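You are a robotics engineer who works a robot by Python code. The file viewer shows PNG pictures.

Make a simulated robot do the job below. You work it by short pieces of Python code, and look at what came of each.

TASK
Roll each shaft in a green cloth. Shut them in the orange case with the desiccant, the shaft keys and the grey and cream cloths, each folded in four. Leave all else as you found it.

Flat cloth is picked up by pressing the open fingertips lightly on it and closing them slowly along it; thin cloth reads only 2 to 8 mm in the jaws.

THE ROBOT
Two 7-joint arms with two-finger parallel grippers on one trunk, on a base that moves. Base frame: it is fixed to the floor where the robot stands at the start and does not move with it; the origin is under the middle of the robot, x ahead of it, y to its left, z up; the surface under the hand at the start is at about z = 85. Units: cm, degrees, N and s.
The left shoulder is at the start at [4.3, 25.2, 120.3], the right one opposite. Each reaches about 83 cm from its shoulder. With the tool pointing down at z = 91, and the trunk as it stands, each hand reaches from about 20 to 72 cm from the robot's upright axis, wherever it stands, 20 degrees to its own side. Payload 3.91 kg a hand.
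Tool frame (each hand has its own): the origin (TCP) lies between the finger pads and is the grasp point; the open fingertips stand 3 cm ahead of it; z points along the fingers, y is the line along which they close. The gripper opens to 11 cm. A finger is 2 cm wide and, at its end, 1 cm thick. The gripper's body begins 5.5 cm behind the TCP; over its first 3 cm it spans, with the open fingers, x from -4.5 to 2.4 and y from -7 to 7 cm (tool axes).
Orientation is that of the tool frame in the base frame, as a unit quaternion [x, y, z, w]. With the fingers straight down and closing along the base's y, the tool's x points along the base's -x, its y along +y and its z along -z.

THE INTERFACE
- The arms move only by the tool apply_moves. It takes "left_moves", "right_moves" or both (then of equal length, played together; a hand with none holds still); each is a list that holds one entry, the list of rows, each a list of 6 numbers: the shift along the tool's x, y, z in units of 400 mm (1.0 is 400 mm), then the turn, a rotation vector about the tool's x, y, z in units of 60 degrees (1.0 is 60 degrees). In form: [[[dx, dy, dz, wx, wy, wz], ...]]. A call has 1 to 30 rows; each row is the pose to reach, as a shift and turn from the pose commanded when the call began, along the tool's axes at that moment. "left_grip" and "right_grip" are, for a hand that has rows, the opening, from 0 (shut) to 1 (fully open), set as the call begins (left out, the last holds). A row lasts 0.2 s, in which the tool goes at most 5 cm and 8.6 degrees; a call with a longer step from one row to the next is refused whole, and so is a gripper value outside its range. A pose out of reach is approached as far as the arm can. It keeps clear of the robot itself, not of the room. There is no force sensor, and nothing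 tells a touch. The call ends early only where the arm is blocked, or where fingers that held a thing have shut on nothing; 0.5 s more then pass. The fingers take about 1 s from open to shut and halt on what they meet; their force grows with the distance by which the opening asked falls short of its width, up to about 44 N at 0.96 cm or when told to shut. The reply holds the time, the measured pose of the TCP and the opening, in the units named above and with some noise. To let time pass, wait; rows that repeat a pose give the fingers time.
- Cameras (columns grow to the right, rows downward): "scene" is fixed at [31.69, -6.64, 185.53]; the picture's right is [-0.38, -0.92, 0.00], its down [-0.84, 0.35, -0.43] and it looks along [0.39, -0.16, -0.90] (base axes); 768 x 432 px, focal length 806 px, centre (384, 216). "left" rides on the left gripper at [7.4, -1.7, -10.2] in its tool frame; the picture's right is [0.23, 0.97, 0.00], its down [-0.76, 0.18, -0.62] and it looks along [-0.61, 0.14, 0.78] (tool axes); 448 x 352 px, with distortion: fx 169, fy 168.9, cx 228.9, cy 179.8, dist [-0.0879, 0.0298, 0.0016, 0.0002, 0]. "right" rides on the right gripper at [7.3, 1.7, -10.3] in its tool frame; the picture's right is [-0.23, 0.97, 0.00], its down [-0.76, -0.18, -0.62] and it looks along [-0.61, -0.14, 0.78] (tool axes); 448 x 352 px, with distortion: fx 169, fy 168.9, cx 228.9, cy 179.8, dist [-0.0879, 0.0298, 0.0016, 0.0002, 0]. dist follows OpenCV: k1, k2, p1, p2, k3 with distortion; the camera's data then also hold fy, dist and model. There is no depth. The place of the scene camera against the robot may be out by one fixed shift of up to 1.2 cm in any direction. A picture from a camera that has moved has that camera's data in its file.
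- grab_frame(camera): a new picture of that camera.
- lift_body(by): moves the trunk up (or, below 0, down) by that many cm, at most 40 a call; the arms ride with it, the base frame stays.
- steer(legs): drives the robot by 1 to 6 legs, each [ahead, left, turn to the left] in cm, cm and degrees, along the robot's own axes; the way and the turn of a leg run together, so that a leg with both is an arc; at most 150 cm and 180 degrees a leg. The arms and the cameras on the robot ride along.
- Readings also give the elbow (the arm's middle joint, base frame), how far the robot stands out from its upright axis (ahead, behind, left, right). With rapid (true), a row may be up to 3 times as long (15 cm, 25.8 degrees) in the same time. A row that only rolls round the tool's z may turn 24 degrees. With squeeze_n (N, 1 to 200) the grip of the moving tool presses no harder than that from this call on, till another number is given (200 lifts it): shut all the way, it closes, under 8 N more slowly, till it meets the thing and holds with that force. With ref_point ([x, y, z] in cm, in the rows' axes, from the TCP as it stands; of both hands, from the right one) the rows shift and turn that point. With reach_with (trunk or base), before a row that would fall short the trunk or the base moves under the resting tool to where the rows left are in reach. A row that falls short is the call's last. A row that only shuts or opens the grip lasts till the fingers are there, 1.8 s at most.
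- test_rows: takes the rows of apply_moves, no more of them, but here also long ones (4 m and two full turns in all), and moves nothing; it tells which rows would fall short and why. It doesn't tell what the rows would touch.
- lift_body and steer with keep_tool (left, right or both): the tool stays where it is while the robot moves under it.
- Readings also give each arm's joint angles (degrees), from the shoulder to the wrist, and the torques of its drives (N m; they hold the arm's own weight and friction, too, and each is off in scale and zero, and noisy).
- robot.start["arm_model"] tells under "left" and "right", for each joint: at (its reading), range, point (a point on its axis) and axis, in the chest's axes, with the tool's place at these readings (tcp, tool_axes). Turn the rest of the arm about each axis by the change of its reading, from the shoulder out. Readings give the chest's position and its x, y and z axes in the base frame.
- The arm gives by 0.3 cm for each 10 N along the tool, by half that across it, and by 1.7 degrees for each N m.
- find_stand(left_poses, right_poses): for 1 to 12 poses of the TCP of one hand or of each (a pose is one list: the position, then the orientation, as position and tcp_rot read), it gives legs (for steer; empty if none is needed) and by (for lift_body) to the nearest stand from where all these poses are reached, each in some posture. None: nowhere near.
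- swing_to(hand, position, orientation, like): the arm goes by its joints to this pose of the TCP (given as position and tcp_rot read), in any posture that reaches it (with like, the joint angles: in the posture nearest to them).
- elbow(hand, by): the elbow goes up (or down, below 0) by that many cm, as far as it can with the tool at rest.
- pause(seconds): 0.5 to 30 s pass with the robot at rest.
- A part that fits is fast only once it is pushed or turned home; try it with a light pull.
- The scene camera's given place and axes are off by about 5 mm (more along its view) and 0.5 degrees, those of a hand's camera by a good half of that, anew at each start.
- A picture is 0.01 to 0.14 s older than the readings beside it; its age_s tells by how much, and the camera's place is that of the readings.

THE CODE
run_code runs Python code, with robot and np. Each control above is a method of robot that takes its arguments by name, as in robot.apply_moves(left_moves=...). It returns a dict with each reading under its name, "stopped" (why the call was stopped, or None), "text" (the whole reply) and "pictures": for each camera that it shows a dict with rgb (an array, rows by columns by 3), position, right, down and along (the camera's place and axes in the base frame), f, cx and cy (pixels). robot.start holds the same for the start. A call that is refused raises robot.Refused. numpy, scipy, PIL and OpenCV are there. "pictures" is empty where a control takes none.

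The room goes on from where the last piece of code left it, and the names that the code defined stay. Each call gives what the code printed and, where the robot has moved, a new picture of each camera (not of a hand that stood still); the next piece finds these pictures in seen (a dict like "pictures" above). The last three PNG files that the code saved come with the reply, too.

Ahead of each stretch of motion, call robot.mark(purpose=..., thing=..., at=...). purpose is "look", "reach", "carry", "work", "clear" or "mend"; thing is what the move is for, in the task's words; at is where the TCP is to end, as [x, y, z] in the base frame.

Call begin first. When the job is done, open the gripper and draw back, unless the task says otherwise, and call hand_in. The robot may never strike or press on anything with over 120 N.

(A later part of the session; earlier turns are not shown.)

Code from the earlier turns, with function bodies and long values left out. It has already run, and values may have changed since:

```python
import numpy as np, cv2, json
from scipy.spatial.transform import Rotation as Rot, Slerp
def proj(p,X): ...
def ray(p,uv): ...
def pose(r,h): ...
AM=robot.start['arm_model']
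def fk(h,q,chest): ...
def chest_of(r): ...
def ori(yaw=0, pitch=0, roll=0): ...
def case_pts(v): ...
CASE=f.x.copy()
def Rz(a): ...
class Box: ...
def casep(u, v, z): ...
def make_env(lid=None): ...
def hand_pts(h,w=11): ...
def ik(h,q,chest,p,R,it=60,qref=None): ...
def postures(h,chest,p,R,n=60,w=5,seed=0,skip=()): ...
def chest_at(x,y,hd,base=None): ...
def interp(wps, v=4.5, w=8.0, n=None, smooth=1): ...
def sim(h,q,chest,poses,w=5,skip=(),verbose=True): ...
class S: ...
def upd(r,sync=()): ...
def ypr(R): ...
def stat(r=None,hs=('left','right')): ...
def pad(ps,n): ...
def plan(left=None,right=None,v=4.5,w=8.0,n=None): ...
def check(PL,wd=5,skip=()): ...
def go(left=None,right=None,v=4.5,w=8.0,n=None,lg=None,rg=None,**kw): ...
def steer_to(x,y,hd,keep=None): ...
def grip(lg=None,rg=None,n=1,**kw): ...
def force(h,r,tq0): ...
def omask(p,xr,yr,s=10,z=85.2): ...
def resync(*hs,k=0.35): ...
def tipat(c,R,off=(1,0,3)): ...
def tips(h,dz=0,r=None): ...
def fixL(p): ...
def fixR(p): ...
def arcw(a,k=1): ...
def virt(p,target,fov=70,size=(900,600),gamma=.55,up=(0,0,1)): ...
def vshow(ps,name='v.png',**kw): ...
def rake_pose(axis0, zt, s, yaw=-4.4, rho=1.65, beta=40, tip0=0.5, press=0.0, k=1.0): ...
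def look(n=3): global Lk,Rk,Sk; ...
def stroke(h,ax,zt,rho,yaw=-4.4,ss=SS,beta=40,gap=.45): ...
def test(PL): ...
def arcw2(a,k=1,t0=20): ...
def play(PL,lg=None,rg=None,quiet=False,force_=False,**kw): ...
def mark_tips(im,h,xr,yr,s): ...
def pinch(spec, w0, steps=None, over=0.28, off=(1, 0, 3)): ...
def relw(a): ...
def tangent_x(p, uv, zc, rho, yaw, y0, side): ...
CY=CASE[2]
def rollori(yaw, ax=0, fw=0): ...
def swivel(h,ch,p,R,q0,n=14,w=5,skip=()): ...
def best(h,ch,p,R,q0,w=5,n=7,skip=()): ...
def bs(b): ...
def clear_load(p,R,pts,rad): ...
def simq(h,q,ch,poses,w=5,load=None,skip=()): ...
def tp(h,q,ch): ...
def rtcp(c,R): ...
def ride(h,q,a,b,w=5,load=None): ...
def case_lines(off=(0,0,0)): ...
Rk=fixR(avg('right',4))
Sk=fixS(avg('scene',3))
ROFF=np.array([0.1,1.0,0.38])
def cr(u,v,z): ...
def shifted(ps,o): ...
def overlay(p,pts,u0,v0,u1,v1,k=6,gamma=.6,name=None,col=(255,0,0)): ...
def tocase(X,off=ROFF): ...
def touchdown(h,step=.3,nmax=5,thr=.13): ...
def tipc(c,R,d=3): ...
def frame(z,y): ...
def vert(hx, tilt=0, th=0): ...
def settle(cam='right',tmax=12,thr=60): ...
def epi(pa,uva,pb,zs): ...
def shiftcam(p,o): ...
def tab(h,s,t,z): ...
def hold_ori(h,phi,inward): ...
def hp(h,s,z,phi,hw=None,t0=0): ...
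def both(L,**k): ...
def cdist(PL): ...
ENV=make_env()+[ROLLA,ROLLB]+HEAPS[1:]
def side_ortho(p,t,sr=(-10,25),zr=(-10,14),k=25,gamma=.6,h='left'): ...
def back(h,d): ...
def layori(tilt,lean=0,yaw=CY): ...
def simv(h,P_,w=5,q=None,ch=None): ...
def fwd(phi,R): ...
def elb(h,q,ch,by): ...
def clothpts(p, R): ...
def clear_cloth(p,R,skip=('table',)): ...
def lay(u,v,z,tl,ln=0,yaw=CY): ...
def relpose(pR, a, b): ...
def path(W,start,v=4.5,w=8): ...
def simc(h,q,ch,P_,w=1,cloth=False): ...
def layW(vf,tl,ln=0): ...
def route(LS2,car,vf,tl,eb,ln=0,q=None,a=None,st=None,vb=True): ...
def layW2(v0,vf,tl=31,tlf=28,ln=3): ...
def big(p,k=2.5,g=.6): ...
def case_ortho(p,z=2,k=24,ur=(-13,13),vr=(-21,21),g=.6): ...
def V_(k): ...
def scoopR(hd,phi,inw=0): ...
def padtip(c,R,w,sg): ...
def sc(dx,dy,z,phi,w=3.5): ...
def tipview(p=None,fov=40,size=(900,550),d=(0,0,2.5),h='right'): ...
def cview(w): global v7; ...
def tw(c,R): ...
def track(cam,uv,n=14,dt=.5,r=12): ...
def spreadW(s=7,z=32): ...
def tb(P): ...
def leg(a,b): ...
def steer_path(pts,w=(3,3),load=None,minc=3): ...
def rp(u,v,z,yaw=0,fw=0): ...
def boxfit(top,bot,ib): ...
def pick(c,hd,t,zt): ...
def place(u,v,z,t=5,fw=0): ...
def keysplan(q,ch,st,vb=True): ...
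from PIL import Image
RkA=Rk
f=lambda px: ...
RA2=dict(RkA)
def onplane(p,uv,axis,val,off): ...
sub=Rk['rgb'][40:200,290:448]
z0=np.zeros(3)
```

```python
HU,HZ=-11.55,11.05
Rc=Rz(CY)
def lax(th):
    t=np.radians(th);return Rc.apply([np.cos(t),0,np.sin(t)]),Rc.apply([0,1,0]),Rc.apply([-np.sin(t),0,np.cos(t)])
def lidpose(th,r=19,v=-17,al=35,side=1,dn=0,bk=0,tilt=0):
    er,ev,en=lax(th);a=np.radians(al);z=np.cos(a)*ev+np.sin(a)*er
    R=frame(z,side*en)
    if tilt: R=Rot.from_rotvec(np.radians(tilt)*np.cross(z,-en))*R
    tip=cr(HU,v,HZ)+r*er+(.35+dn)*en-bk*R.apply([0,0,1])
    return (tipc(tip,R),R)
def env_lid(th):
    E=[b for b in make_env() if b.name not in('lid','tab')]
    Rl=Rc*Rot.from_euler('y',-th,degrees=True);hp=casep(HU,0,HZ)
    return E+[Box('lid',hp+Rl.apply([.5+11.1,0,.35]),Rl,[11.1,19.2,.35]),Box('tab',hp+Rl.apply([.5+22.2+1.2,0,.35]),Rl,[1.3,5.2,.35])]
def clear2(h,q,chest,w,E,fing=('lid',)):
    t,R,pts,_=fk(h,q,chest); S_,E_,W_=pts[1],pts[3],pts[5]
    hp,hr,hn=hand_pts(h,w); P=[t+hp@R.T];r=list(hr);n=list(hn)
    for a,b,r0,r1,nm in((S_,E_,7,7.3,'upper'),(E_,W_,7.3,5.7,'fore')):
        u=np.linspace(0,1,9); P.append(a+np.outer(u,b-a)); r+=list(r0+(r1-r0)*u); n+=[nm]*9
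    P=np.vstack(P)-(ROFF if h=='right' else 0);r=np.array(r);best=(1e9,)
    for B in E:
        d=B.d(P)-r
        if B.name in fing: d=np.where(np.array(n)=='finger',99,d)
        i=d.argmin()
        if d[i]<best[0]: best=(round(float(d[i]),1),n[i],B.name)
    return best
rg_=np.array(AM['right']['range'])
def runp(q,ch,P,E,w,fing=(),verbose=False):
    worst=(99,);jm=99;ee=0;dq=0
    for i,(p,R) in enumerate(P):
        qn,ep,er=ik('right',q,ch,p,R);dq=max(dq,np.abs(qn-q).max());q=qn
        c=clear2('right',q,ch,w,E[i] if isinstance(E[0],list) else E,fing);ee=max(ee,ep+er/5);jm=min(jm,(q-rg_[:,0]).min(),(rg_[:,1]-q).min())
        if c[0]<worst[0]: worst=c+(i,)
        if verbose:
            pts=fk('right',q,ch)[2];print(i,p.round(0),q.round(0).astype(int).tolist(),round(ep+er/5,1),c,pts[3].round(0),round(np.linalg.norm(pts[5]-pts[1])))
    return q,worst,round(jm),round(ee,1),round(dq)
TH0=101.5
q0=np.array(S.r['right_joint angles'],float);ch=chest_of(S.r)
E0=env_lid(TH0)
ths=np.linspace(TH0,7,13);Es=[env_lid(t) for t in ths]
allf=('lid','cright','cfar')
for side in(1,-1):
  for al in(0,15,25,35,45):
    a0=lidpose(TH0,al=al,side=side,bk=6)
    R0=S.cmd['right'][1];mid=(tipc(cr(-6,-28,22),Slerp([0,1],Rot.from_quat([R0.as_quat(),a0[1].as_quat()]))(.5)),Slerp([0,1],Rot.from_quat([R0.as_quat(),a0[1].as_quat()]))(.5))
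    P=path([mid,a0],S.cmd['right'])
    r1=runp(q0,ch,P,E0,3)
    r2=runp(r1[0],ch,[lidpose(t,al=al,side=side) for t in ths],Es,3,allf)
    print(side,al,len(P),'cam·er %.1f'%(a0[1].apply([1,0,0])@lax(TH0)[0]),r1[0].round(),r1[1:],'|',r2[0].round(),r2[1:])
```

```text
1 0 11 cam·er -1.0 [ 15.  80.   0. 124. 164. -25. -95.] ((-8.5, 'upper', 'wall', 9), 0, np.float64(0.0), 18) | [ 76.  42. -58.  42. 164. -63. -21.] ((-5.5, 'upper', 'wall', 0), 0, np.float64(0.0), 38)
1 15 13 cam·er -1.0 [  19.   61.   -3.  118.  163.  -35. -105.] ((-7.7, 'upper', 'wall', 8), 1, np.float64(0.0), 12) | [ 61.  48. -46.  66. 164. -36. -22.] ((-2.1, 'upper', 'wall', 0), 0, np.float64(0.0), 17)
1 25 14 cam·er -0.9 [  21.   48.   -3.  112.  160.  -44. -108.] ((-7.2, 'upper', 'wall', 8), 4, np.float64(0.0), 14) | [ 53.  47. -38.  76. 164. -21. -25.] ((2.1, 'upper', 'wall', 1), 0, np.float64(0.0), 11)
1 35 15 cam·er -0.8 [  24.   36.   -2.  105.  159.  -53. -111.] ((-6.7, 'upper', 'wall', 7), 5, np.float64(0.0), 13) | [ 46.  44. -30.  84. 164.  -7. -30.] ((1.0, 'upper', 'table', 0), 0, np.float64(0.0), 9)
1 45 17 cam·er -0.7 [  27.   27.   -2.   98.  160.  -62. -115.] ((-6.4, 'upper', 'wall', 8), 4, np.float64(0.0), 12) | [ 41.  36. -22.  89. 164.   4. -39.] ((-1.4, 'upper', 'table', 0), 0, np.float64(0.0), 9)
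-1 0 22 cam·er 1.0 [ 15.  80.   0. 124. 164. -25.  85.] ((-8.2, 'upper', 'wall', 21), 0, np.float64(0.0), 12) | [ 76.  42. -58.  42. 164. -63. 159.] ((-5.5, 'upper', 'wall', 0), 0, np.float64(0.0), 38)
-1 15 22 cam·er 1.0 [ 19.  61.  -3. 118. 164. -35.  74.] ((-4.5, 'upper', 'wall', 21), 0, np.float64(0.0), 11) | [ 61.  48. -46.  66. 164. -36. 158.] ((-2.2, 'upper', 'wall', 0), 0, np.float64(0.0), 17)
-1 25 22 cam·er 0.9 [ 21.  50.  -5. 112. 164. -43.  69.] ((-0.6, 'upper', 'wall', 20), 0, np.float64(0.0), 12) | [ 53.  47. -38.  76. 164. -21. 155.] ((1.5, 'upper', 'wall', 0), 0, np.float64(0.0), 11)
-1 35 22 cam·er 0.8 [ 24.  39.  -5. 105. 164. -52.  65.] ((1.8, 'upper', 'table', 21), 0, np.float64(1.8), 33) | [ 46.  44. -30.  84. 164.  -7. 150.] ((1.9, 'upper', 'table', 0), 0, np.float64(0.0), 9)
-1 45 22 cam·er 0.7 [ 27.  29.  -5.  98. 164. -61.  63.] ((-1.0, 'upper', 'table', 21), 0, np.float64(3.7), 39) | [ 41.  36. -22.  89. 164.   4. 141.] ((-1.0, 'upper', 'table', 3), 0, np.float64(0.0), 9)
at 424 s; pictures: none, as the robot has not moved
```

```python
import itertools,time
def swing(a0,a1,t0,t1,side=1,r=19,v=-17,ths=ths):
    return [lidpose(t,r,v,a0+(a1-a0)*s,side,tilt=t0+(t1-t0)*s) for t,s in zip(ths,np.linspace(0,1,len(ths)))]
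cur=tuple(S.r['robot x, y, heading'])
def rebase(P,st):  # world pose at stand st -> same arm pose at the present stand
    Ra=Rz(cur[2]-st[2]);return (np.array([cur[0],cur[1],0])+Ra.apply(P[0]-np.array([st[0],st[1],0])),Ra*P[1])
res=[];t_=time.time()
for st in [cur,(4,-25,8),(3,-22,3),(0,-22,3)]:
  chs=ch if st==cur else chest_at(*st)
  for a0,a1,t0,t1 in itertools.product((-60,-40,-20,0),(30,45),(0,15),(0,12)):
    pre=lidpose(TH0,al=a0,tilt=t0);pre=(pre[0]-6*lax(TH0)[1],pre[1])
    prb=rebase(pre,st)
    r1=runp(q0,ch,path([prb],S.cmd['right'],v=6,w=12),E0,3)
    r2=runp(r1[0],chs,[pre]+swing(a0,a1,t0,t1),[E0]+Es,3,allf)
    res.append((st,a0,a1,t0,t1,r1,r2))
print(time.time()-t_)
res.sort(key=lambda x:-(min(x[6][1][0],6)+min(x[6][2],15)/5-5*x[6][3]))
for x in res[:25]: print(x[:5],x[5][0].round(),x[5][1:3],'|',x[6][0].round(),x[6][1:])
print()
for x in [x for x in res if x[0]==cur][:8]: print(x[:5],x[5][0].round(),x[5][1:3],'|',x[6][0].round(),x[6][1:])
```

```text
5.615614414215088
((3, -22, 3), -60, 30, 0, 12) [ 96.  48. -47. 103.  85. -92. -19.] ((2.6, 'body', 'lid', 1), 17) | [ 69.  27. -31.  53. 108. -32.  15.] ((4.1, 'body', 'lid', 13), 23, np.float64(0.0), 16)
((0, -22, 3), 0, 30, 0, 12) [ 56.  45. -17.  95. 122. -54. -67.] ((3.5, 'upper', 'wall', 5), 21) | [ 79.  23. -39.  35. 125. -34.  -0.] ((3.3, 'upper', 'wall', 0), 33, np.float64(0.0), 10)
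((3, -22, 3), -60, 30, 15, 0) [ 94.  51. -49. 115.  71. -87.  -9.] ((1.2, 'body', 'lid', 1), 19) | [ 67.  20. -17.  43. 123. -39. -12.] ((2.7, 'upper', 'wall', 0), 24, np.float64(0.0), 11)
((3, -22, 3), -60, 30, 15, 12) [ 94.  51. -49. 115.  71. -87.  -9.] ((1.2, 'body', 'lid', 1), 19) | [ 69.  27. -29.  53. 106. -32.  15.] ((2.7, 'upper', 'wall', 0), 27, np.float64(0.0), 14)
((0, -22, 3), -40, 30, 0, 12) [ 84.  51. -38.  99.  92. -74. -31.] ((3.8, 'body', 'lid', 3), 20) | [ 77.  21. -30.  35. 114. -37.   2.] ((2.2, 'upper', 'wall', 0), 21, np.float64(0.0), 14)
((4, -25, 8), -60, 30, 0, 0) [ 94.  53. -45. 110.  85. -92. -11.] ((1.1, 'finger', 'lid', 2), 17) | [ 58.  27. -19.  60. 124. -30.  -5.] ((2.1, 'upper', 'wall', 0), 22, np.float64(0.0), 12)
((4, -25, 8), -60, 30, 0, 12) [ 94.  53. -45. 110.  85. -92. -11.] ((1.1, 'finger', 'lid', 2), 17) | [ 63.  37. -35.  67. 104. -23.  28.] ((2.1, 'upper', 'wall', 0), 22, np.float64(0.0), 19)
((4, -25, 8), -60, 45, 0, 12) [ 94.  53. -45. 110.  85. -92. -11.] ((1.1, 'finger', 'lid', 2), 17) | [ 88.  48. -88.  77. 139.  19.  28.] ((1.9, 'cam', 'lid', 13), 22, np.float64(0.0), 44)
((3, -22, 3), -60, 45, 0, 12) [ 96.  48. -47. 103.  85. -92. -19.] ((2.6, 'body', 'lid', 1), 17) | [ 65.  30. -37.  66.  60. -12.  71.] ((1.9, 'cam', 'lid', 13), 23, np.float64(0.0), 56)
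((3, -22, 3), -60, 45, 15, 12) [ 94.  51. -49. 115.  71. -87.  -9.] ((1.2, 'body', 'lid', 1), 19) | [ 65.  29. -36.  66.  60. -13.  69.] ((1.9, 'cam', 'lid', 13), 27, np.float64(0.0), 49)
((0, -22, 3), -60, 45, 0, 12) [ 97.  44. -48.  95.  84. -92. -23.] ((3.7, 'body', 'lid', 2), 17) | [ 75.  29. -50.  54.  95.  -7.  44.] ((1.9, 'cam', 'lid', 13), 23, np.float64(0.0), 41)
((0, -22, 3), -60, 45, 15, 12) [ 95.  48. -51. 109.  70. -85. -12.] ((1.0, 'body', 'lid', 2), 20) | [ 73.  27. -45.  54.  89.  -9.  45.] ((1.9, 'cam', 'lid', 13), 29, np.float64(0.0), 37)
((0, -22, 3), -40, 45, 0, 12) [ 84.  51. -38.  99.  92. -74. -31.] ((3.8, 'body', 'lid', 3), 20) | [ 77.  30. -57.  54. 105.  -4.  39.] ((1.9, 'cam', 'lid', 13), 41, np.float64(0.0), 35)
((0, -22, 3), 0, 45, 0, 12) [ 56.  45. -17.  95. 122. -54. -67.] ((3.5, 'upper', 'wall', 5), 21) | [ 79.  32. -63.  54. 133.  -2.  15.] ((1.9, 'cam', 'lid', 13), 31, np.float64(0.0), 20)
((3, -22, 3), 0, 30, 0, 0) [ 51.  49. -15. 102. 124. -50. -66.] ((1.6, 'upper', 'wall', 6), 21) | [ 69.  24. -29.  43. 138. -36. -17.] ((1.5, 'upper', 'wall', 0), 26, np.float64(0.0), 9)
((3, -22, 3), 0, 30, 0, 12) [ 51.  49. -15. 102. 124. -50. -66.] ((1.6, 'upper', 'wall', 6), 21) | [ 74.  32. -46.  53. 127. -26.   8.] ((1.5, 'upper', 'wall', 0), 34, np.float64(0.0), 11)
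((3, -22, 3), 0, 45, 0, 12) [ 51.  49. -15. 102. 124. -50. -66.] ((1.6, 'upper', 'wall', 6), 21) | [ 80.  39. -70.  66. 144.   6.  10.] ((1.5, 'upper', 'wall', 0), 20, np.float64(0.0), 19)
((0, -22, 3), -20, 30, 0, 12) [ 69.  53. -28.  99. 106. -58. -47.] ((2.6, 'upper', 'wall', 5), 21) | [ 78.  22. -34.  35. 119. -36.   1.] ((1.0, 'upper', 'wall', 0), 32, np.float64(0.0), 12)
((0, -22, 3), -20, 45, 0, 12) [ 69.  53. -28.  99. 106. -58. -47.] ((2.6, 'upper', 'wall', 5), 21) | [ 78.  31. -61.  54. 119.  -2.  28.] ((1.0, 'upper', 'wall', 0), 40, np.float64(0.0), 26)
((4, -25, 8), -60, 30, 15, 0) [ 94.  55. -49. 122.  71. -89.  -1.] ((0.2, 'body', 'lid', 2), 18) | [ 58.  27. -18.  60. 123. -30.  -5.] ((0.9, 'upper', 'wall', 0), 22, np.float64(0.0), 11)
((4, -25, 8), -60, 30, 15, 12) [ 94.  55. -49. 122.  71. -89.  -1.] ((0.2, 'body', 'lid', 2), 18) | [ 62.  36. -33.  67. 102. -24.  28.] ((0.9, 'upper', 'wall', 0), 22, np.float64(0.0), 17)
((4, -25, 8), -60, 45, 15, 12) [ 94.  55. -49. 122.  71. -89.  -1.] ((0.2, 'body', 'lid', 2), 18) | [ 54.  27. -20.  77.  43. -21.  76.] ((0.9, 'upper', 'wall', 0), 22, np.float64(0.0), 39)
((3, -22, 3), -40, 30, 0, 0) [ 82.  55. -37. 106.  93. -73. -27.] ((2.2, 'upper', 'wall', 3), 20) | [ 68.  21. -21.  43. 128. -38. -14.] ((0.7, 'upper', 'wall', 0), 28, np.float64(0.0), 10)
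((3, -22, 3), -40, 30, 0, 12) [ 82.  55. -37. 106.  93. -73. -27.] ((2.2, 'upper', 'wall', 3), 20) | [ 70.  28. -34.  53. 112. -30.  14.] ((0.7, 'upper', 'wall', 0), 38, np.float64(0.0), 15)
((3, -22, 3), -40, 45, 0, 12) [ 82.  55. -37. 106.  93. -73. -27.] ((2.2, 'upper', 'wall', 3), 20) | [ 86.  40. -83.  66. 124.  10.  39.] ((0.7, 'upper', 'wall', 0), 38, np.float64(0.0), 45)

((9.4, -25.1, 10.4), -60, 30, 0, 0) [ 92.  61. -42. 123.  90. -92.  -3.] ((-0.1, 'upper', 'wall', 3), 16) | [ 45.  39. -21.  80. 130. -19.  -2.] ((-0.1, 'upper', 'wall', 0), 21, np.float64(0.0), 12)
((9.4, -25.1, 10.4), -60, 30, 0, 12) [ 92.  61. -42. 123.  90. -92.  -3.] ((-0.1, 'upper', 'wall', 3), 16) | [ 61.  55. -50.  86. 106.  -6.  42.] ((-0.1, 'upper', 'wall', 0), 21, np.float64(0.0), 26)
((9.4, -25.1, 10.4), -60, 45, 0, 0) [ 92.  61. -42. 123.  90. -92.  -3.] ((-0.1, 'upper', 'wall', 3), 16) | [ 42.  39. -27.  89. 133.   6.  -4.] ((-0.1, 'upper', 'wall', 0), 21, np.float64(0.0), 18)
((9.4, -25.1, 10.4), -60, 45, 0, 12) [ 92.  61. -42. 123.  90. -92.  -3.] ((-0.1, 'upper', 'wall', 3), 16) | [ 77.  58. -78.  95. 149.  25.  13.] ((-0.1, 'upper', 'wall', 0), 15, np.float64(0.0), 33)
((9.4, -25.1, 10.4), -60, 30, 15, 0) [ 93.  63. -45. 134.  75. -91.   7.] ((-0.6, 'upper', 'wall', 3), 10) | [ 44.  38. -20.  80. 129. -19.  -1.] ((-0.6, 'upper', 'wall', 0), 10, np.float64(0.0), 12)
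((9.4, -25.1, 10.4), -60, 30, 15, 12) [ 93.  63. -45. 134.  75. -91.   7.] ((-0.6, 'upper', 'wall', 3), 10) | [ 59.  54. -46.  86. 100.  -8.  46.] ((-0.6, 'upper', 'wall', 0), 10, np.float64(0.0), 25)
((9.4, -25.1, 10.4), -60, 45, 15, 0) [ 93.  63. -45. 134.  75. -91.   7.] ((-0.6, 'upper', 'wall', 3), 10) | [ 43.  40. -28.  89. 129.   7.   1.] ((-0.6, 'upper', 'wall', 0), 10, np.float64(0.0), 16)
((9.4, -25.1, 10.4), -60, 45, 15, 12) [ 93.  63. -45. 134.  75. -91.   7.] ((-0.6, 'upper', 'wall', 3), 10) | [ 81.  58. -84.  95. 147.  27.  17.] ((-0.6, 'upper', 'wall', 0), 10, np.float64(0.0), 38)
at 424 s; pictures: none, as the robot has not moved
```

```python
ENV=make_env()+[b for b in ENV if b.name=='rollB']
res=[];t_=time.time()
Ecl=env_lid(1)
for st in [(3,-22,3),(2,-21,0),(4,-20,0),(2,-22,3),(3,-20,-2),(5,-19,-3)]:
  chs=chest_at(*st)
  for a0,a1,t1 in itertools.product((-75,-62),(20,27,33),(8,14)):
    pre=lidpose(TH0,al=a0,bk=6.5)
    prb=rebase(pre,st)
    R0=S.cmd['right'][1];Rm=Slerp([0,1],Rot.from_quat([R0.as_quat(),prb[1].as_quat()]))(.5)
    mid=((S.cmd['right'][0]+prb[0])/2+Rc.apply([2,-3,1.5]),Rm)
    r1=runp(q0,ch,path([mid,prb],S.cmd['right'],v=5,w=10),E0,3)
    r2=runp(r1[0],chs,[pre]+swing(a0,a1,0,t1),[E0]+Es,3,allf)
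    res.append((st,a0,a1,0,t1,r1,r2))
print(time.time()-t_)
res.sort(key=lambda x:-(min(x[6][1][0],x[5][1][0],6)+min(x[6][2],x[5][2],15)/5-5*x[6][3]-5*x[5][3]))
for x in res[:25]: print(x[:5],x[5][0].round(),x[5][1:4],'|',x[6][0].round(),x[6][1:])
for st in [(3,-22,3),(2,-21,0),(4,-20,0),(3,-20,-2),(5,-19,-3)]: ride('left',S.r['left_joint angles'],cur,st,3)
```

```text
8.061357975006104
((2, -22, 3), -62, 27, 0, 14) [105.  39. -48.  94.  85. -99. -16.] ((3.9, 'finger', 'lid', 4), 14, np.float64(0.0)) | [ 74.  25. -30.  44. 108. -38.  11.] ((4.3, 'body', 'lid', 2), 16, np.float64(0.0), 16)
((2, -22, 3), -62, 33, 0, 14) [105.  39. -48.  94.  85. -99. -16.] ((3.9, 'finger', 'lid', 4), 14, np.float64(0.0)) | [ 71.  27. -33.  53. 103. -28.  22.] ((3.8, 'body', 'lid', 13), 16, np.float64(0.0), 20)
((2, -22, 3), -62, 33, 0, 8) [105.  39. -48.  94.  85. -99. -16.] ((3.9, 'finger', 'lid', 4), 14, np.float64(0.0)) | [ 68.  24. -26.  49. 113. -30.   6.] ((3.3, 'cam', 'lid', 13), 16, np.float64(0.0), 15)
((3, -22, 3), -62, 27, 0, 8) [ 105.   40.  -48.   97.   85. -100.  -15.] ((3.1, 'finger', 'lid', 4), 13, np.float64(0.0)) | [ 70.  24. -25.  46. 115. -39.   2.] ((4.3, 'body', 'lid', 2), 15, np.float64(0.0), 13)
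((3, -22, 3), -62, 27, 0, 14) [ 105.   40.  -48.   97.   85. -100.  -15.] ((3.1, 'finger', 'lid', 4), 13, np.float64(0.0)) | [ 72.  27. -31.  50. 107. -37.  15.] ((4.3, 'body', 'lid', 2), 15, np.float64(0.0), 16)
((3, -22, 3), -62, 33, 0, 8) [ 105.   40.  -48.   97.   85. -100.  -15.] ((3.1, 'finger', 'lid', 4), 13, np.float64(0.0)) | [ 66.  26. -27.  54. 112. -28.   9.] ((3.3, 'cam', 'lid', 13), 15, np.float64(0.0), 16)
((3, -22, 3), -62, 33, 0, 14) [ 105.   40.  -48.   97.   85. -100.  -15.] ((3.1, 'finger', 'lid', 4), 13, np.float64(0.0)) | [ 69.  29. -35.  57. 101. -27.  26.] ((3.8, 'body', 'lid', 13), 15, np.float64(0.0), 21)
((3, -22, 3), -62, 20, 0, 14) [ 105.   40.  -48.   97.   85. -100.  -15.] ((3.1, 'finger', 'lid', 4), 13, np.float64(0.0)) | [ 77.  24. -28.  37. 111. -49.   4.] ((4.3, 'body', 'lid', 2), 11, np.float64(0.0), 13)
((4, -20, 0), -62, 27, 0, 14) [ 105.   39.  -48.   96.   86. -100.  -17.] ((2.6, 'finger', 'lid', 4), 13, np.float64(0.0)) | [ 73.  24. -31.  46. 108. -39.  11.] ((4.3, 'body', 'lid', 2), 15, np.float64(0.0), 15)
((4, -20, 0), -62, 33, 0, 8) [ 105.   39.  -48.   96.   86. -100.  -17.] ((2.6, 'finger', 'lid', 4), 13, np.float64(0.0)) | [ 68.  23. -27.  51. 113. -31.   6.] ((3.3, 'cam', 'lid', 13), 15, np.float64(0.0), 15)
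((4, -20, 0), -62, 33, 0, 14) [ 105.   39.  -48.   96.   86. -100.  -17.] ((2.6, 'finger', 'lid', 4), 13, np.float64(0.0)) | [ 70.  27. -34.  54. 103. -29.  22.] ((3.8, 'body', 'lid', 13), 15, np.float64(0.0), 19)
((2, -22, 3), -75, 33, 0, 14) [ 112.   30.  -55.   86.   81. -110.  -15.] ((3.8, 'finger', 'lid', 4), 5, np.float64(0.0)) | [ 71.  27. -32.  53. 101. -29.  22.] ((3.8, 'body', 'lid', 13), 5, np.float64(0.0), 21)
((5, -19, -3), -62, 27, 0, 14) [ 105.   36.  -48.   95.   87. -100.  -18.] ((1.7, 'finger', 'lid', 4), 13, np.float64(0.0)) | [ 75.  21. -31.  43. 108. -41.   9.] ((4.3, 'body', 'lid', 2), 15, np.float64(0.0), 15)
((5, -19, -3), -62, 33, 0, 8) [ 105.   36.  -48.   95.   87. -100.  -18.] ((1.7, 'finger', 'lid', 4), 13, np.float64(0.0)) | [ 70.  21. -28.  49. 113. -33.   5.] ((3.3, 'cam', 'lid', 13), 13, np.float64(0.0), 15)
((5, -19, -3), -62, 33, 0, 14) [ 105.   36.  -48.   95.   87. -100.  -18.] ((1.7, 'finger', 'lid', 4), 13, np.float64(0.0)) | [ 72.  24. -34.  52. 104. -31.  19.] ((3.8, 'body', 'lid', 13), 15, np.float64(0.0), 19)
((3, -22, 3), -75, 27, 0, 14) [ 112.   31.  -54.   89.   82. -111.  -13.] ((3.1, 'finger', 'lid', 4), 4, np.float64(0.0)) | [ 71.  26. -29.  50. 105. -37.  15.] ((4.3, 'body', 'lid', 3), 4, np.float64(0.0), 17)
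((3, -22, 3), -75, 33, 0, 8) [ 112.   31.  -54.   89.   82. -111.  -13.] ((3.1, 'finger', 'lid', 4), 4, np.float64(0.0)) | [ 66.  25. -26.  54. 110. -29.  10.] ((3.3, 'cam', 'lid', 13), 4, np.float64(0.0), 17)
((3, -22, 3), -75, 33, 0, 14) [ 112.   31.  -54.   89.   82. -111.  -13.] ((3.1, 'finger', 'lid', 4), 4, np.float64(0.0)) | [ 69.  28. -33.  57.  99. -27.  26.] ((3.8, 'body', 'lid', 13), 4, np.float64(0.0), 22)
((4, -20, 0), -75, 33, 0, 14) [ 112.   30.  -54.   88.   82. -110.  -15.] ((2.7, 'finger', 'lid', 4), 5, np.float64(0.0)) | [ 70.  26. -33.  54. 102. -30.  22.] ((3.8, 'body', 'lid', 13), 5, np.float64(0.0), 21)
((4, -20, 0), -62, 27, 0, 8) [ 105.   39.  -48.   96.   86. -100.  -17.] ((2.6, 'finger', 'lid', 4), 13, np.float64(0.0)) | [ 72.  22. -25.  42. 115. -42.  -1.] ((4.3, 'body', 'lid', 2), 12, np.float64(0.7), 15)
((4, -20, 0), -75, 33, 0, 8) [ 112.   30.  -54.   88.   82. -110.  -15.] ((2.7, 'finger', 'lid', 4), 5, np.float64(0.0)) | [ 68.  23. -26.  51. 111. -32.   7.] ((3.3, 'cam', 'lid', 13), 5, np.float64(0.7), 18)
((4, -20, 0), -62, 20, 0, 14) [ 105.   39.  -48.   96.   86. -100.  -17.] ((2.6, 'finger', 'lid', 4), 13, np.float64(0.0)) | [ 80.  21. -28.  31. 111. -52.  -0.] ((4.3, 'body', 'lid', 2), 12, np.float64(1.0), 17)
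((2, -21, 0), -62, 27, 0, 14) [106.  35. -49.  91.  84. -99. -19.] ((3.6, 'finger', 'lid', 4), 14, np.float64(0.0)) | [ 79.  19. -28.  34. 108. -42.   4.] ((4.3, 'body', 'lid', 2), 14, np.float64(1.3), 19)
((2, -22, 3), -75, 27, 0, 14) [ 112.   30.  -55.   86.   81. -110.  -15.] ((3.8, 'finger', 'lid', 4), 5, np.float64(0.0)) | [ 74.  24. -28.  44. 106. -39.  11.] ((4.3, 'body', 'lid', 3), 5, np.float64(1.0), 19)
((4, -20, 0), -75, 27, 0, 14) [ 112.   30.  -54.   88.   82. -110.  -15.] ((2.7, 'finger', 'lid', 4), 5, np.float64(0.0)) | [ 73.  24. -29.  46. 106. -40.  12.] ((4.3, 'body', 'lid', 3), 0, np.float64(0.6), 20)
   ride left (3.5, 'fore', 'cab') [49.6 12.3 98.6] [ 13.  36. 118.]
   ride left (2.6, 'fore', 'cab') [50.4 10.8 98.6] [ 15.  36. 118.]
   ride left (0.5, 'fore', 'cab') [52.4 11.8 98.6] [ 17.  37. 118.]
   ride left (0.5, 'fore', 'cab') [52.4 10.1 98.6] [ 18.  37. 118.]
   ride left (-2.2, 'fore', 'cab') [55.  10.3 98.6] [ 21.  38. 118.]
at 424 s; pictures: none, as the robot has not moved
```

```python
stL=(2,-22.7,4.2);chL=chest_at(*stL)
A0,A1,T1=-58,30,14
pre=lidpose(TH0,al=A0,bk=8.5)
prb=rebase(pre,stL);print(tocase(prb[0]+prb[1].apply([0,0,3])).round(1))
R0=S.cmd['right'][1];Rm=Slerp([0,1],Rot.from_quat([R0.as_quat(),prb[1].as_quat()]))(.5)
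mid=((S.cmd['right'][0]+prb[0])/2+Rc.apply([1.5,-2,1]),Rm)
PLa=plan(right=[mid,prb])
r1=runp(q0,ch,PLa['right'],E0,3.2,verbose=True)
ride('right',r1[0],cur,stL,3.2);ride('left',S.r['left_joint angles'],cur,stL,3)
r2=runp(r1[0],chL,[pre]+swing(A0,A1,0,T1),[E0]+Es,3.2,allf,verbose=True)
def presspose(u,v,z,yaw=15,pitch=52): R=ori(yaw,pitch);return (tipc(cr(u,v,z),R),R)
e=swing(A0,A1,0,T1)[-1]
out=(e[0]-Rc.apply([2,5,-.5]),e[1])
P=path([out,presspose(6,-20,17),presspose(7,-14,15),presspose(7,-14,12.3)],e)
r3=runp(r2[0],chL,P,Ecl,1,allf,verbose=True)
```

```text
[-10.3 -14.8  36.7]
0 [ 75. -40. 108.] [99, 35, -59, 72, 77, -100, -27] 0.0 (7.4, 'body', 'lid') [ 49. -61. 117.] 55
1 [ 73. -41. 112.] [100, 39, -56, 79, 80, -100, -26] 0.0 (6.8, 'body', 'lid') [ 49. -63. 117.] 53
2 [ 72. -41. 115.] [101, 41, -53, 84, 82, -101, -24] 0.0 (6.1, 'body', 'lid') [ 48. -64. 118.] 52
3 [ 70. -40. 118.] [101, 42, -50, 89, 84, -100, -21] 0.0 (5.6, 'body', 'lid') [ 48. -65. 119.] 50
4 [ 68. -38. 122.] [102, 43, -47, 94, 86, -99, -18] 0.0 (4.9, 'finger', 'lid') [ 47. -65. 119.] 48
5 [ 66. -37. 125.] [104, 43, -45, 98, 88, -98, -16] 0.0 (4.2, 'finger', 'lid') [ 47. -65. 120.] 47
   ride right (3.1, 'finger', 'lid') [ 56.9 -40.5 124.6] [ 36. -67. 120.]
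   ride left (4.0, 'fore', 'cab') [47.9 12.6 98.6] [ 11.  35. 118.]
0 [ 57. -40. 125.] [104, 43, -45, 98, 88, -98, -15] 0.0 (6.6, 'upper', 'wall') [ 36. -67. 120.] 47
1 [ 60. -37. 118.] [97, 39, -49, 97, 80, -90, -16] 0.0 (4.3, 'body', 'lid') [ 37. -65. 117.] 47
2 [ 62. -38. 118.] [95, 39, -45, 88, 87, -86, -22] 0.0 (4.3, 'body', 'lid') [ 36. -65. 116.] 50
3 [ 65. -39. 118.] [93, 38, -42, 79, 93, -84, -26] 0.0 (4.4, 'body', 'lid') [ 37. -64. 115.] 53
4 [ 67. -41. 117.] [91, 36, -39, 70, 98, -82, -30] 0.0 (4.6, 'body', 'lid') [ 37. -63. 114.] 56
5 [ 70. -42. 116.] [90, 34, -36, 61, 102, -80, -32] 0.0 (4.9, 'body', 'lid') [ 37. -62. 113.] 58
6 [ 72. -43. 115.] [89, 31, -33, 52, 106, -78, -33] 0.0 (5.3, 'body', 'lid') [ 38. -61. 112.] 60
7 [ 74. -44. 113.] [87, 29, -30, 45, 109, -75, -33] 0.0 (5.6, 'body', 'lid') [ 38. -60. 112.] 61
8 [ 76. -44. 111.] [86, 27, -27, 41, 111, -71, -31] 0.0 (6.0, 'body', 'lid') [ 38. -59. 111.] 62
9 [ 77. -45. 109.] [83, 26, -25, 39, 113, -66, -26] 0.0 (6.2, 'body', 'lid') [ 38. -59. 109.] 62
10 [ 78. -45. 107.] [80, 26, -24, 40, 114, -59, -20] 0.0 (5.9, 'body', 'lid') [ 37. -59. 108.] 62
11 [ 79. -46. 104.] [76, 26, -24, 43, 113, -50, -11] 0.0 (5.4, 'body', 'lid') [ 36. -59. 106.] 62
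12 [ 80. -46. 102.] [73, 26, -26, 48, 111, -41, 1] 0.0 (4.8, 'body', 'lid') [ 35. -59. 104.] 61
13 [ 80. -46. 100.] [71, 28, -32, 52, 105, -31, 19] 0.0 (4.1, 'body', 'lid') [ 34. -60. 104.] 60
0 [ 77. -49. 100.] [66, 35, -32, 62, 105, -31, 24] 0.0 (8.3, 'cam', 'lid') [ 32. -64. 103.] 58
1 [ 76. -49. 101.] [66, 38, -34, 65, 102, -31, 25] 0.0 (7.9, 'upper', 'wall') [ 31. -65. 103.] 57
2 [ 77. -49. 101.] [69, 39, -38, 66, 97, -32, 26] 0.0 (7.5, 'upper', 'wall') [ 32. -65. 105.] 57
3 [ 77. -49. 101.] [72, 40, -41, 66, 92, -33, 26] 0.0 (7.2, 'upper', 'wall') [ 32. -66. 106.] 57
4 [ 77. -49. 102.] [74, 41, -45, 67, 87, -35, 27] 0.0 (7.1, 'upper', 'wall') [ 33. -66. 107.] 57
5 [ 77. -48. 102.] [77, 41, -48, 68, 81, -36, 27] 0.0 (7.1, 'upper', 'wall') [ 33. -66. 108.] 56
6 [ 77. -48. 102.] [79, 41, -51, 69, 76, -38, 27] 0.0 (7.2, 'upper', 'wall') [ 34. -66. 109.] 56
7 [ 77. -48. 103.] [82, 41, -53, 69, 71, -40, 27] 0.0 (7.4, 'upper', 'wall') [ 34. -66. 110.] 56
8 [ 77. -48. 103.] [84, 41, -56, 70, 66, -43, 26] 0.0 (7.6, 'upper', 'wall') [ 35. -65. 110.] 56
9 [ 77. -47. 104.] [86, 40, -58, 71, 62, -45, 25] 0.0 (8.0, 'upper', 'wall') [ 35. -65. 111.] 56
10 [ 78. -47. 104.] [88, 40, -61, 71, 57, -47, 24] 0.0 (8.4, 'upper', 'wall') [ 35. -65. 112.] 56
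11 [ 78. -46. 104.] [90, 38, -63, 71, 53, -49, 22] 0.0 (8.3, 'body', 'lid') [ 36. -64. 112.] 56
12 [ 80. -43. 103.] [91, 31, -64, 63, 51, -47, 22] 0.0 (4.9, 'cam', 'lid') [ 38. -60. 112.] 58
13 [ 81. -42. 100.] [89, 28, -65, 58, 50, -43, 22] 0.0 (1.4, 'cam', 'lid') [ 38. -58. 111.] 59
at 424 s; pictures: none, as the robot has not moved
```

```python
Pp=[out,lidpose(0,18,-21,30,dn=6.5,tilt=35),lidpose(0,19.3,-15,30,dn=4.5,tilt=45),lidpose(0,19.3,-15,30,dn=1,tilt=45)]
r3=runp(r2[0],chL,path(Pp,e),Ecl,1,allf,verbose=True)
robot.mark(purpose='reach',thing='orange case lid',at=[float(x) for x in lidpose(TH0,al=A0)[0]])
play(PLa,rg=4.0,squeeze_n=200)
steer_path([stL],w=(3,4),minc=2.5)
look(3)
print(tocase(S.cmd['right'][0]+S.cmd['right'][1].apply([0,0,3])).round(1),tocase(pre[0]+pre[1].apply([0,0,3])).round(1))
im=cv2.resize((np.clip(Rk['rgb']/255.,0,1)**.7*255).astype(np.uint8),None,fx=2.4,fy=2.4,interpolation=cv2.INTER_CUBIC)
er,ev,en=lax(TH0)
for dn,col in((0,(0,255,0)),(.7,(0,255,255))):
    pts=[cr(HU,-19.1,HZ)+r*er+dn*en for r in np.linspace(.5,22.7,12)]+[cr(HU,v,HZ)+22.7*er+dn*en for v in np.linspace(-19.1,19.1,20)]
    for uv in proj(Rk,np.array(pts)): cv2.circle(im,tuple(int(x) for x in (uv+.5)*2.4),2,col,-1)
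Image.fromarray(im).save('r.png')
```

```text
0 [ 77. -49. 100.] [66, 35, -32, 62, 105, -31, 24] 0.0 (8.2, 'cam', 'lid') [ 32. -64. 103.] 58
1 [ 77. -49. 101.] [69, 39, -38, 65, 99, -32, 37] 0.0 (7.4, 'upper', 'wall') [ 32. -66. 105.] 57
2 [ 77. -49. 103.] [77, 40, -45, 64, 92, -37, 50] 0.0 (7.3, 'upper', 'wall') [ 33. -66. 108.] 57
3 [ 78. -49. 104.] [84, 39, -50, 61, 88, -45, 57] 0.0 (8.1, 'upper', 'wall') [ 35. -65. 110.] 58
4 [ 79. -47. 105.] [90, 34, -53, 53, 86, -52, 60] 0.0 (10.0, 'body', 'lid') [ 37. -62. 113.] 60
5 [ 81. -44. 104.] [97, 23, -57, 35, 84, -56, 56] 0.0 (7.1, 'body', 'lid') [ 40. -56. 115.] 63
6 [ 82. -43. 100.] [96, 19, -56, 26, 85, -54, 50] 0.0 (4.1, 'body', 'lid') [ 41. -53. 114.] 64
t 425.7 stopped None base [9.4, -25.1, 10.4] out [58.0, 28.0, 64.0, 54.0]
  right [ 65.78 -36.64 124.66] dev [-0.13  0.16  0.02] [-0.3  0.2 -0. ] w 4.0 elb [47.6, -64.81, 119.9] q [104, 42, -45, 98, 87, -99, -15] (4.0, 'finger', 'lid')
   ride left (4.0, 'fore', 'cab') [47.9 12.5 98.6] [ 11.  35. 118.]
   ride right (3.1, 'finger', 'lid') [ 56.8 -40.4 124.6] [ 36. -66. 120.]
t 427.3 stopped None base [1.99, -22.45, 4.3] out [58.0, 28.0, 64.0, 54.0]
  left [48.18 12.59 98.63] dev [0. 0. 0.] [0. 0. 0.] w 2.98 elb [11.11, 35.59, 118.12] q [98, 79, -98, 129, 32, -39, 60] (4.9, 'fore', 'cab')
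  right [ 57.05 -40.34 124.57] dev [0. 0. 0.] [0. 0. 0.] w 4.0 elb [35.8, -66.3, 119.9] q [104, 42, -45, 98, 87, -98, -15] (5.0, 'finger', 'lid')
[-17.  -21.4  36.6] [-17.1 -21.5  36.7]
at 427 s; pictures: scene, right, left, r.png
```

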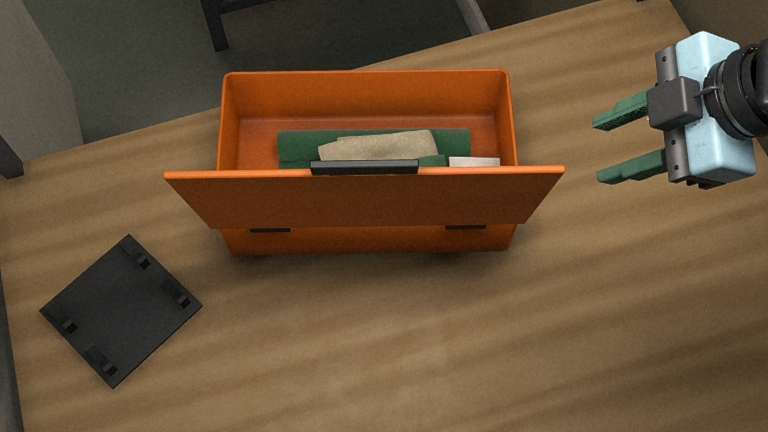

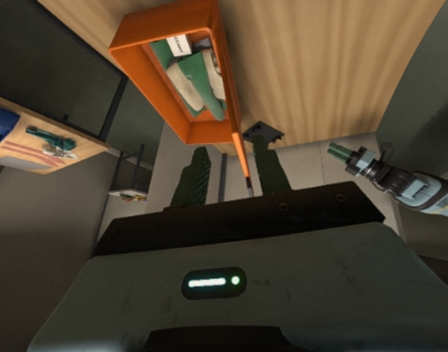

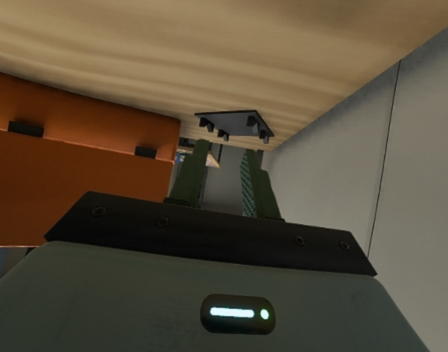

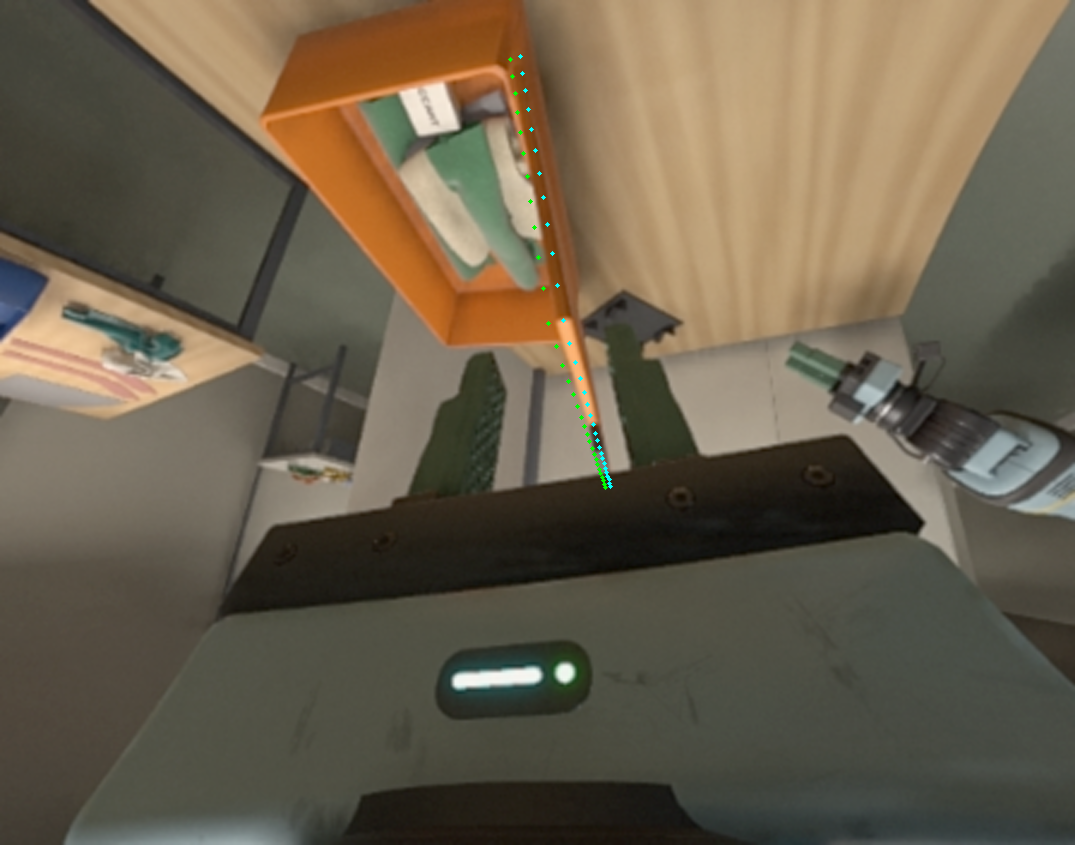

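```python
TH0=102.6
ths=np.linspace(TH0,8.5,17);Es=[env_lid(t) for t in ths]
SW=swing(A0,A1,0,T1,ths=ths)
PL=plan(right=[SW[0]],v=3.2)
play(PL)
look(2)
im=cv2.resize((np.clip(Rk['rgb']/255.,0,1)**.7*255).astype(np.uint8),None,fx=2.4,fy=2.4,interpolation=cv2.INTER_CUBIC)
Image.fromarray(im).save('r.png')
PLs={'right':SW[1:]}
print([round(np.degrees((a[1].inv()*b[1]).magnitude()),1) for a,b in zip(SW,SW[1:])])
print(runp(np.array(S.r['right_joint angles'],float),chest_of(S.r),SW[1:],Es[1:],2.4,allf))
test(PLs)
```

```text
t 428.4 stopped None base [1.97, -22.44, 4.3] out [60.0, 28.0, 64.0, 53.0]
  right [ 59.47 -36.6  117.47] dev [-0.05  0.02 -0.01] [-0.2  0.1 -0.1] w 4.0 elb [36.51, -64.79, 116.2] q [96, 39, -48, 99, 79, -91, -16] (1.9, 'finger', 'lid')
[np.float64(7.6), np.float64(7.6), np.float64(7.6), np.float64(7.7), np.float64(7.7), np.float64(7.8), np.float64(7.9), np.float64(7.9), np.float64(8.0), np.float64(8.0), np.float64(8.1), np.float64(8.2), np.float64(8.2), np.float64(8.3), np.float64(8.3), np.float64(8.4)]
(array([ 69.88,  27.63, -30.3 ,  53.25, 103.31, -31.61,  18.21]), (4.1, 'body', 'lid', 15), 28, np.float64(0.0), 13)
every row is in reach
at 428 s; pictures: scene, right, r.png
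```

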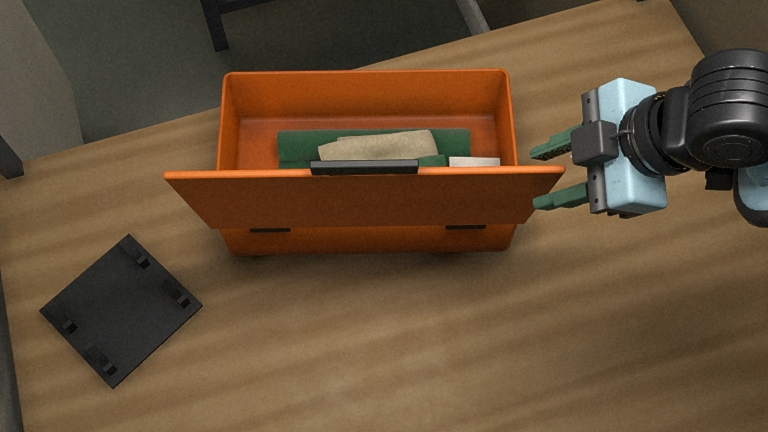

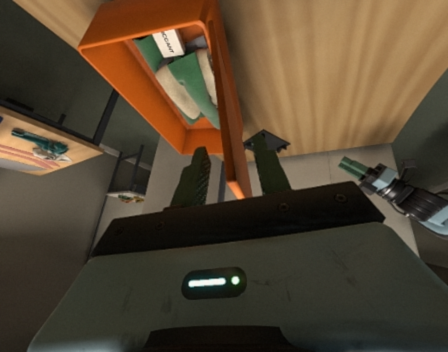

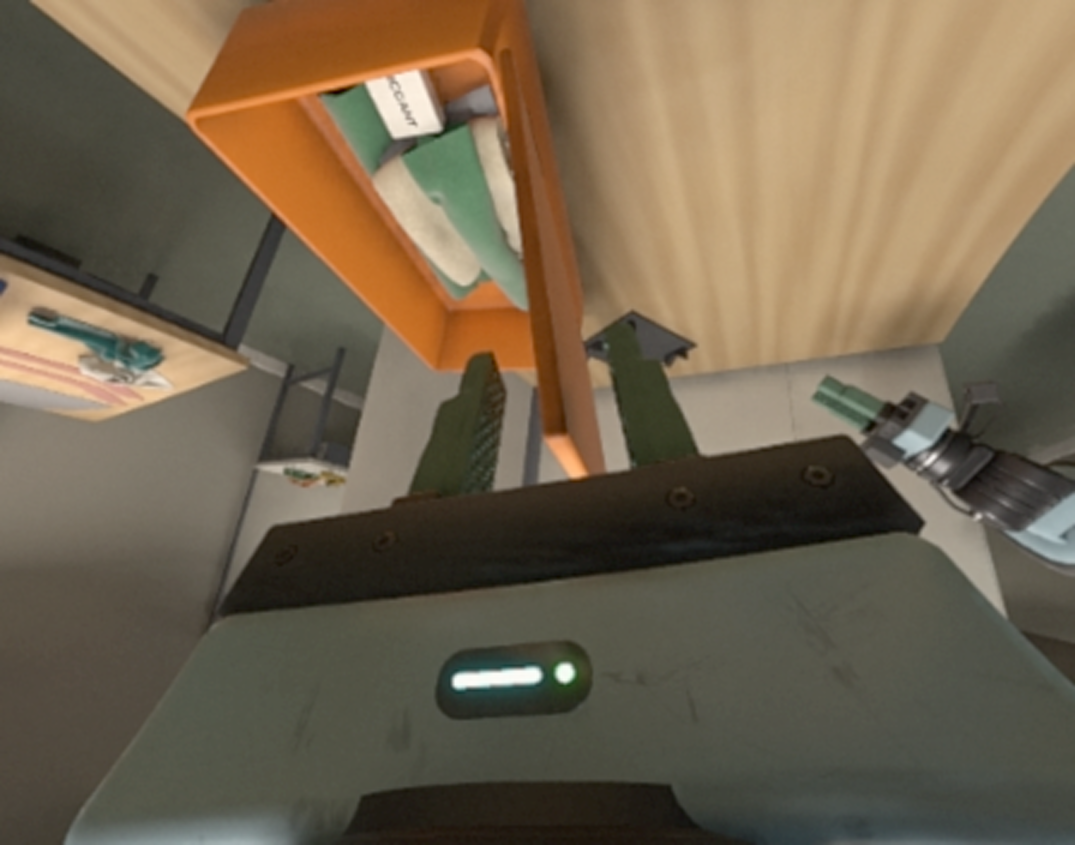

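```python
robot.mark(purpose='work',thing='orange case lid',at=[float(x) for x in SW[-1][0]])
tq0=np.array(S.r['right_joint torques'])
play({'right':SW[1:9]},rg=2.4)
look(2)
im=cv2.resize((np.clip(Rk['rgb']/255.,0,1)**.7*255).astype(np.uint8),None,fx=2.4,fy=2.4,interpolation=cv2.INTER_CUBIC)
Image.fromarray(im).save('r.png');print(ths[8])
```

```text
t 430.4 stopped None base [1.97, -22.45, 4.3] out [73.0, 28.0, 64.0, 50.0]
  right [ 73.57 -43.62 113.18] dev [-0.   -0.09 -0.02] [-0.3  0.1 -0.1] w 2.4 elb [37.49, -60.42, 110.81] q [86, 29, -27, 49, 106, -75, -32] (9.3, 'body', 'lid')
55.55
at 430 s; pictures: scene, right, r.png
```

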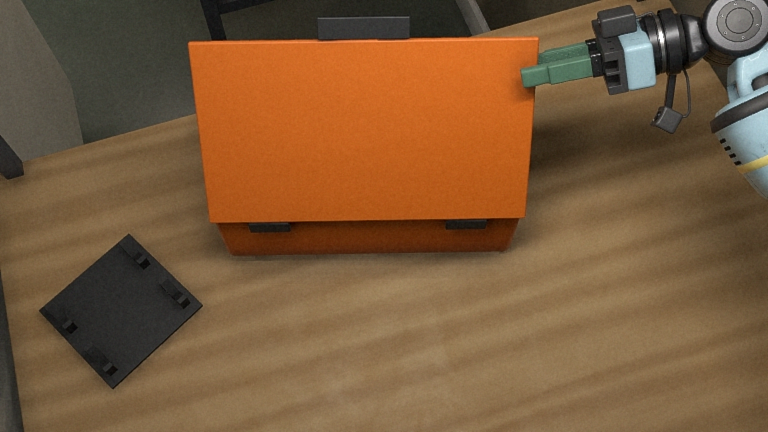

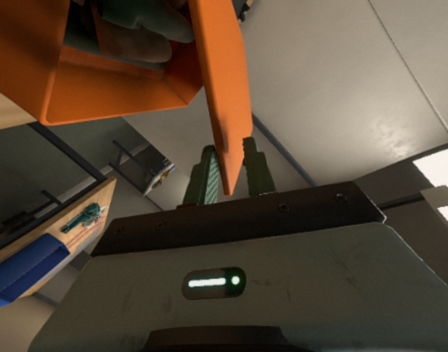

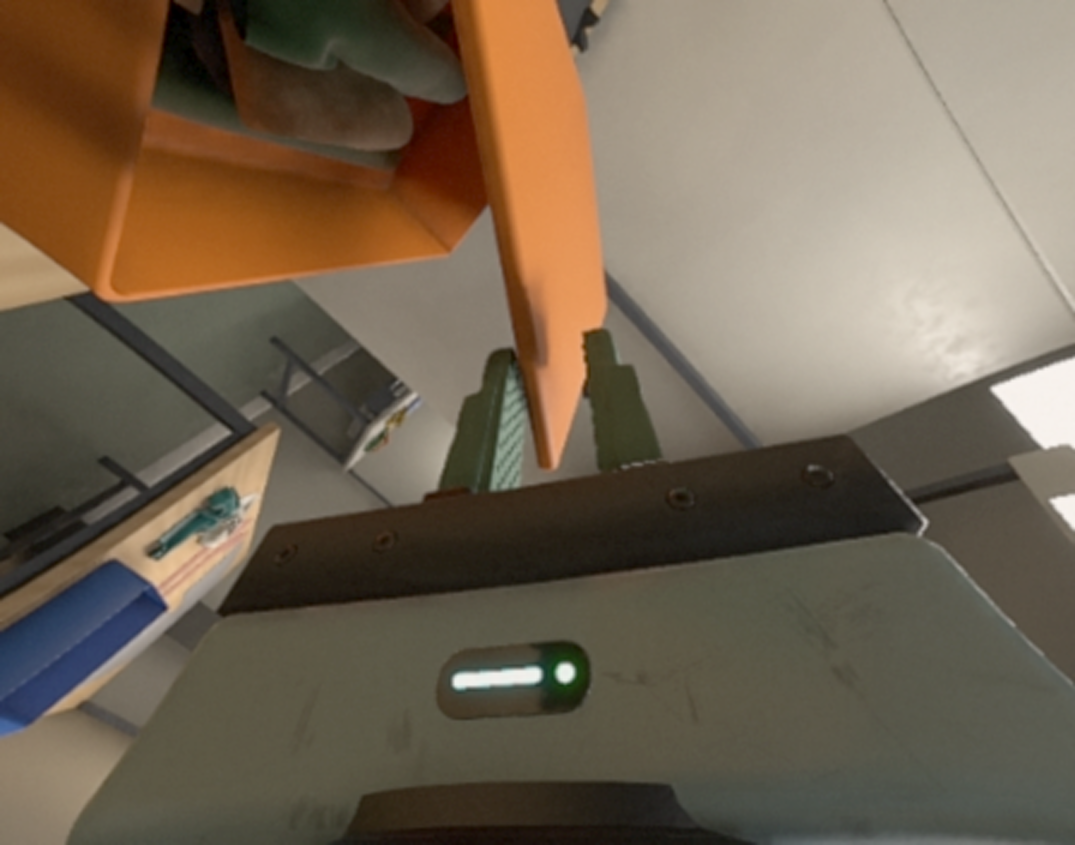

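```python
SW2=[(p+lax(0)[1]*.4*min(1,(i+1)/3),R) for i,(p,R) in enumerate(SW[9:])]
play({'right':SW2})
look(2)
im=cv2.resize((np.clip(Rk['rgb']/255.,0,1)**.7*255).astype(np.uint8),None,fx=2.4,fy=2.4,interpolation=cv2.INTER_CUBIC)
Image.fromarray(im).save('r.png')
p,R=pose(S.r,'right')
print([tocase(p+R.apply([x,y,3])).round(1) for x in(-1,1) for y in(-2.2,-1.2,1.2,2.2)])
```

```text
t 432.5 stopped None base [1.97, -22.44, 4.3] out [79.0, 28.0, 64.0, 47.0]
  right [ 79.92 -45.36 100.18] dev [-0.1  -0.12 -0.01] [ 0.  -0.  -0.2] w 2.4 elb [34.1, -59.29, 102.9] q [70, 27, -29, 54, 102, -32, 19] (1.0, 'finger', 'cright')
[array([  8.1, -17.7,  12.2]), array([  8. , -17.5,  13.2]), array([  8. , -17. ,  15.5]), array([  8. , -16.8,  16.5]), array([  6.3, -16.7,  11.9]), array([  6.3, -16.5,  12.9]), array([  6.3, -16. ,  15.2]), array([  6.2, -15.8,  16.2])]
at 432 s; pictures: scene, right, r.png
```

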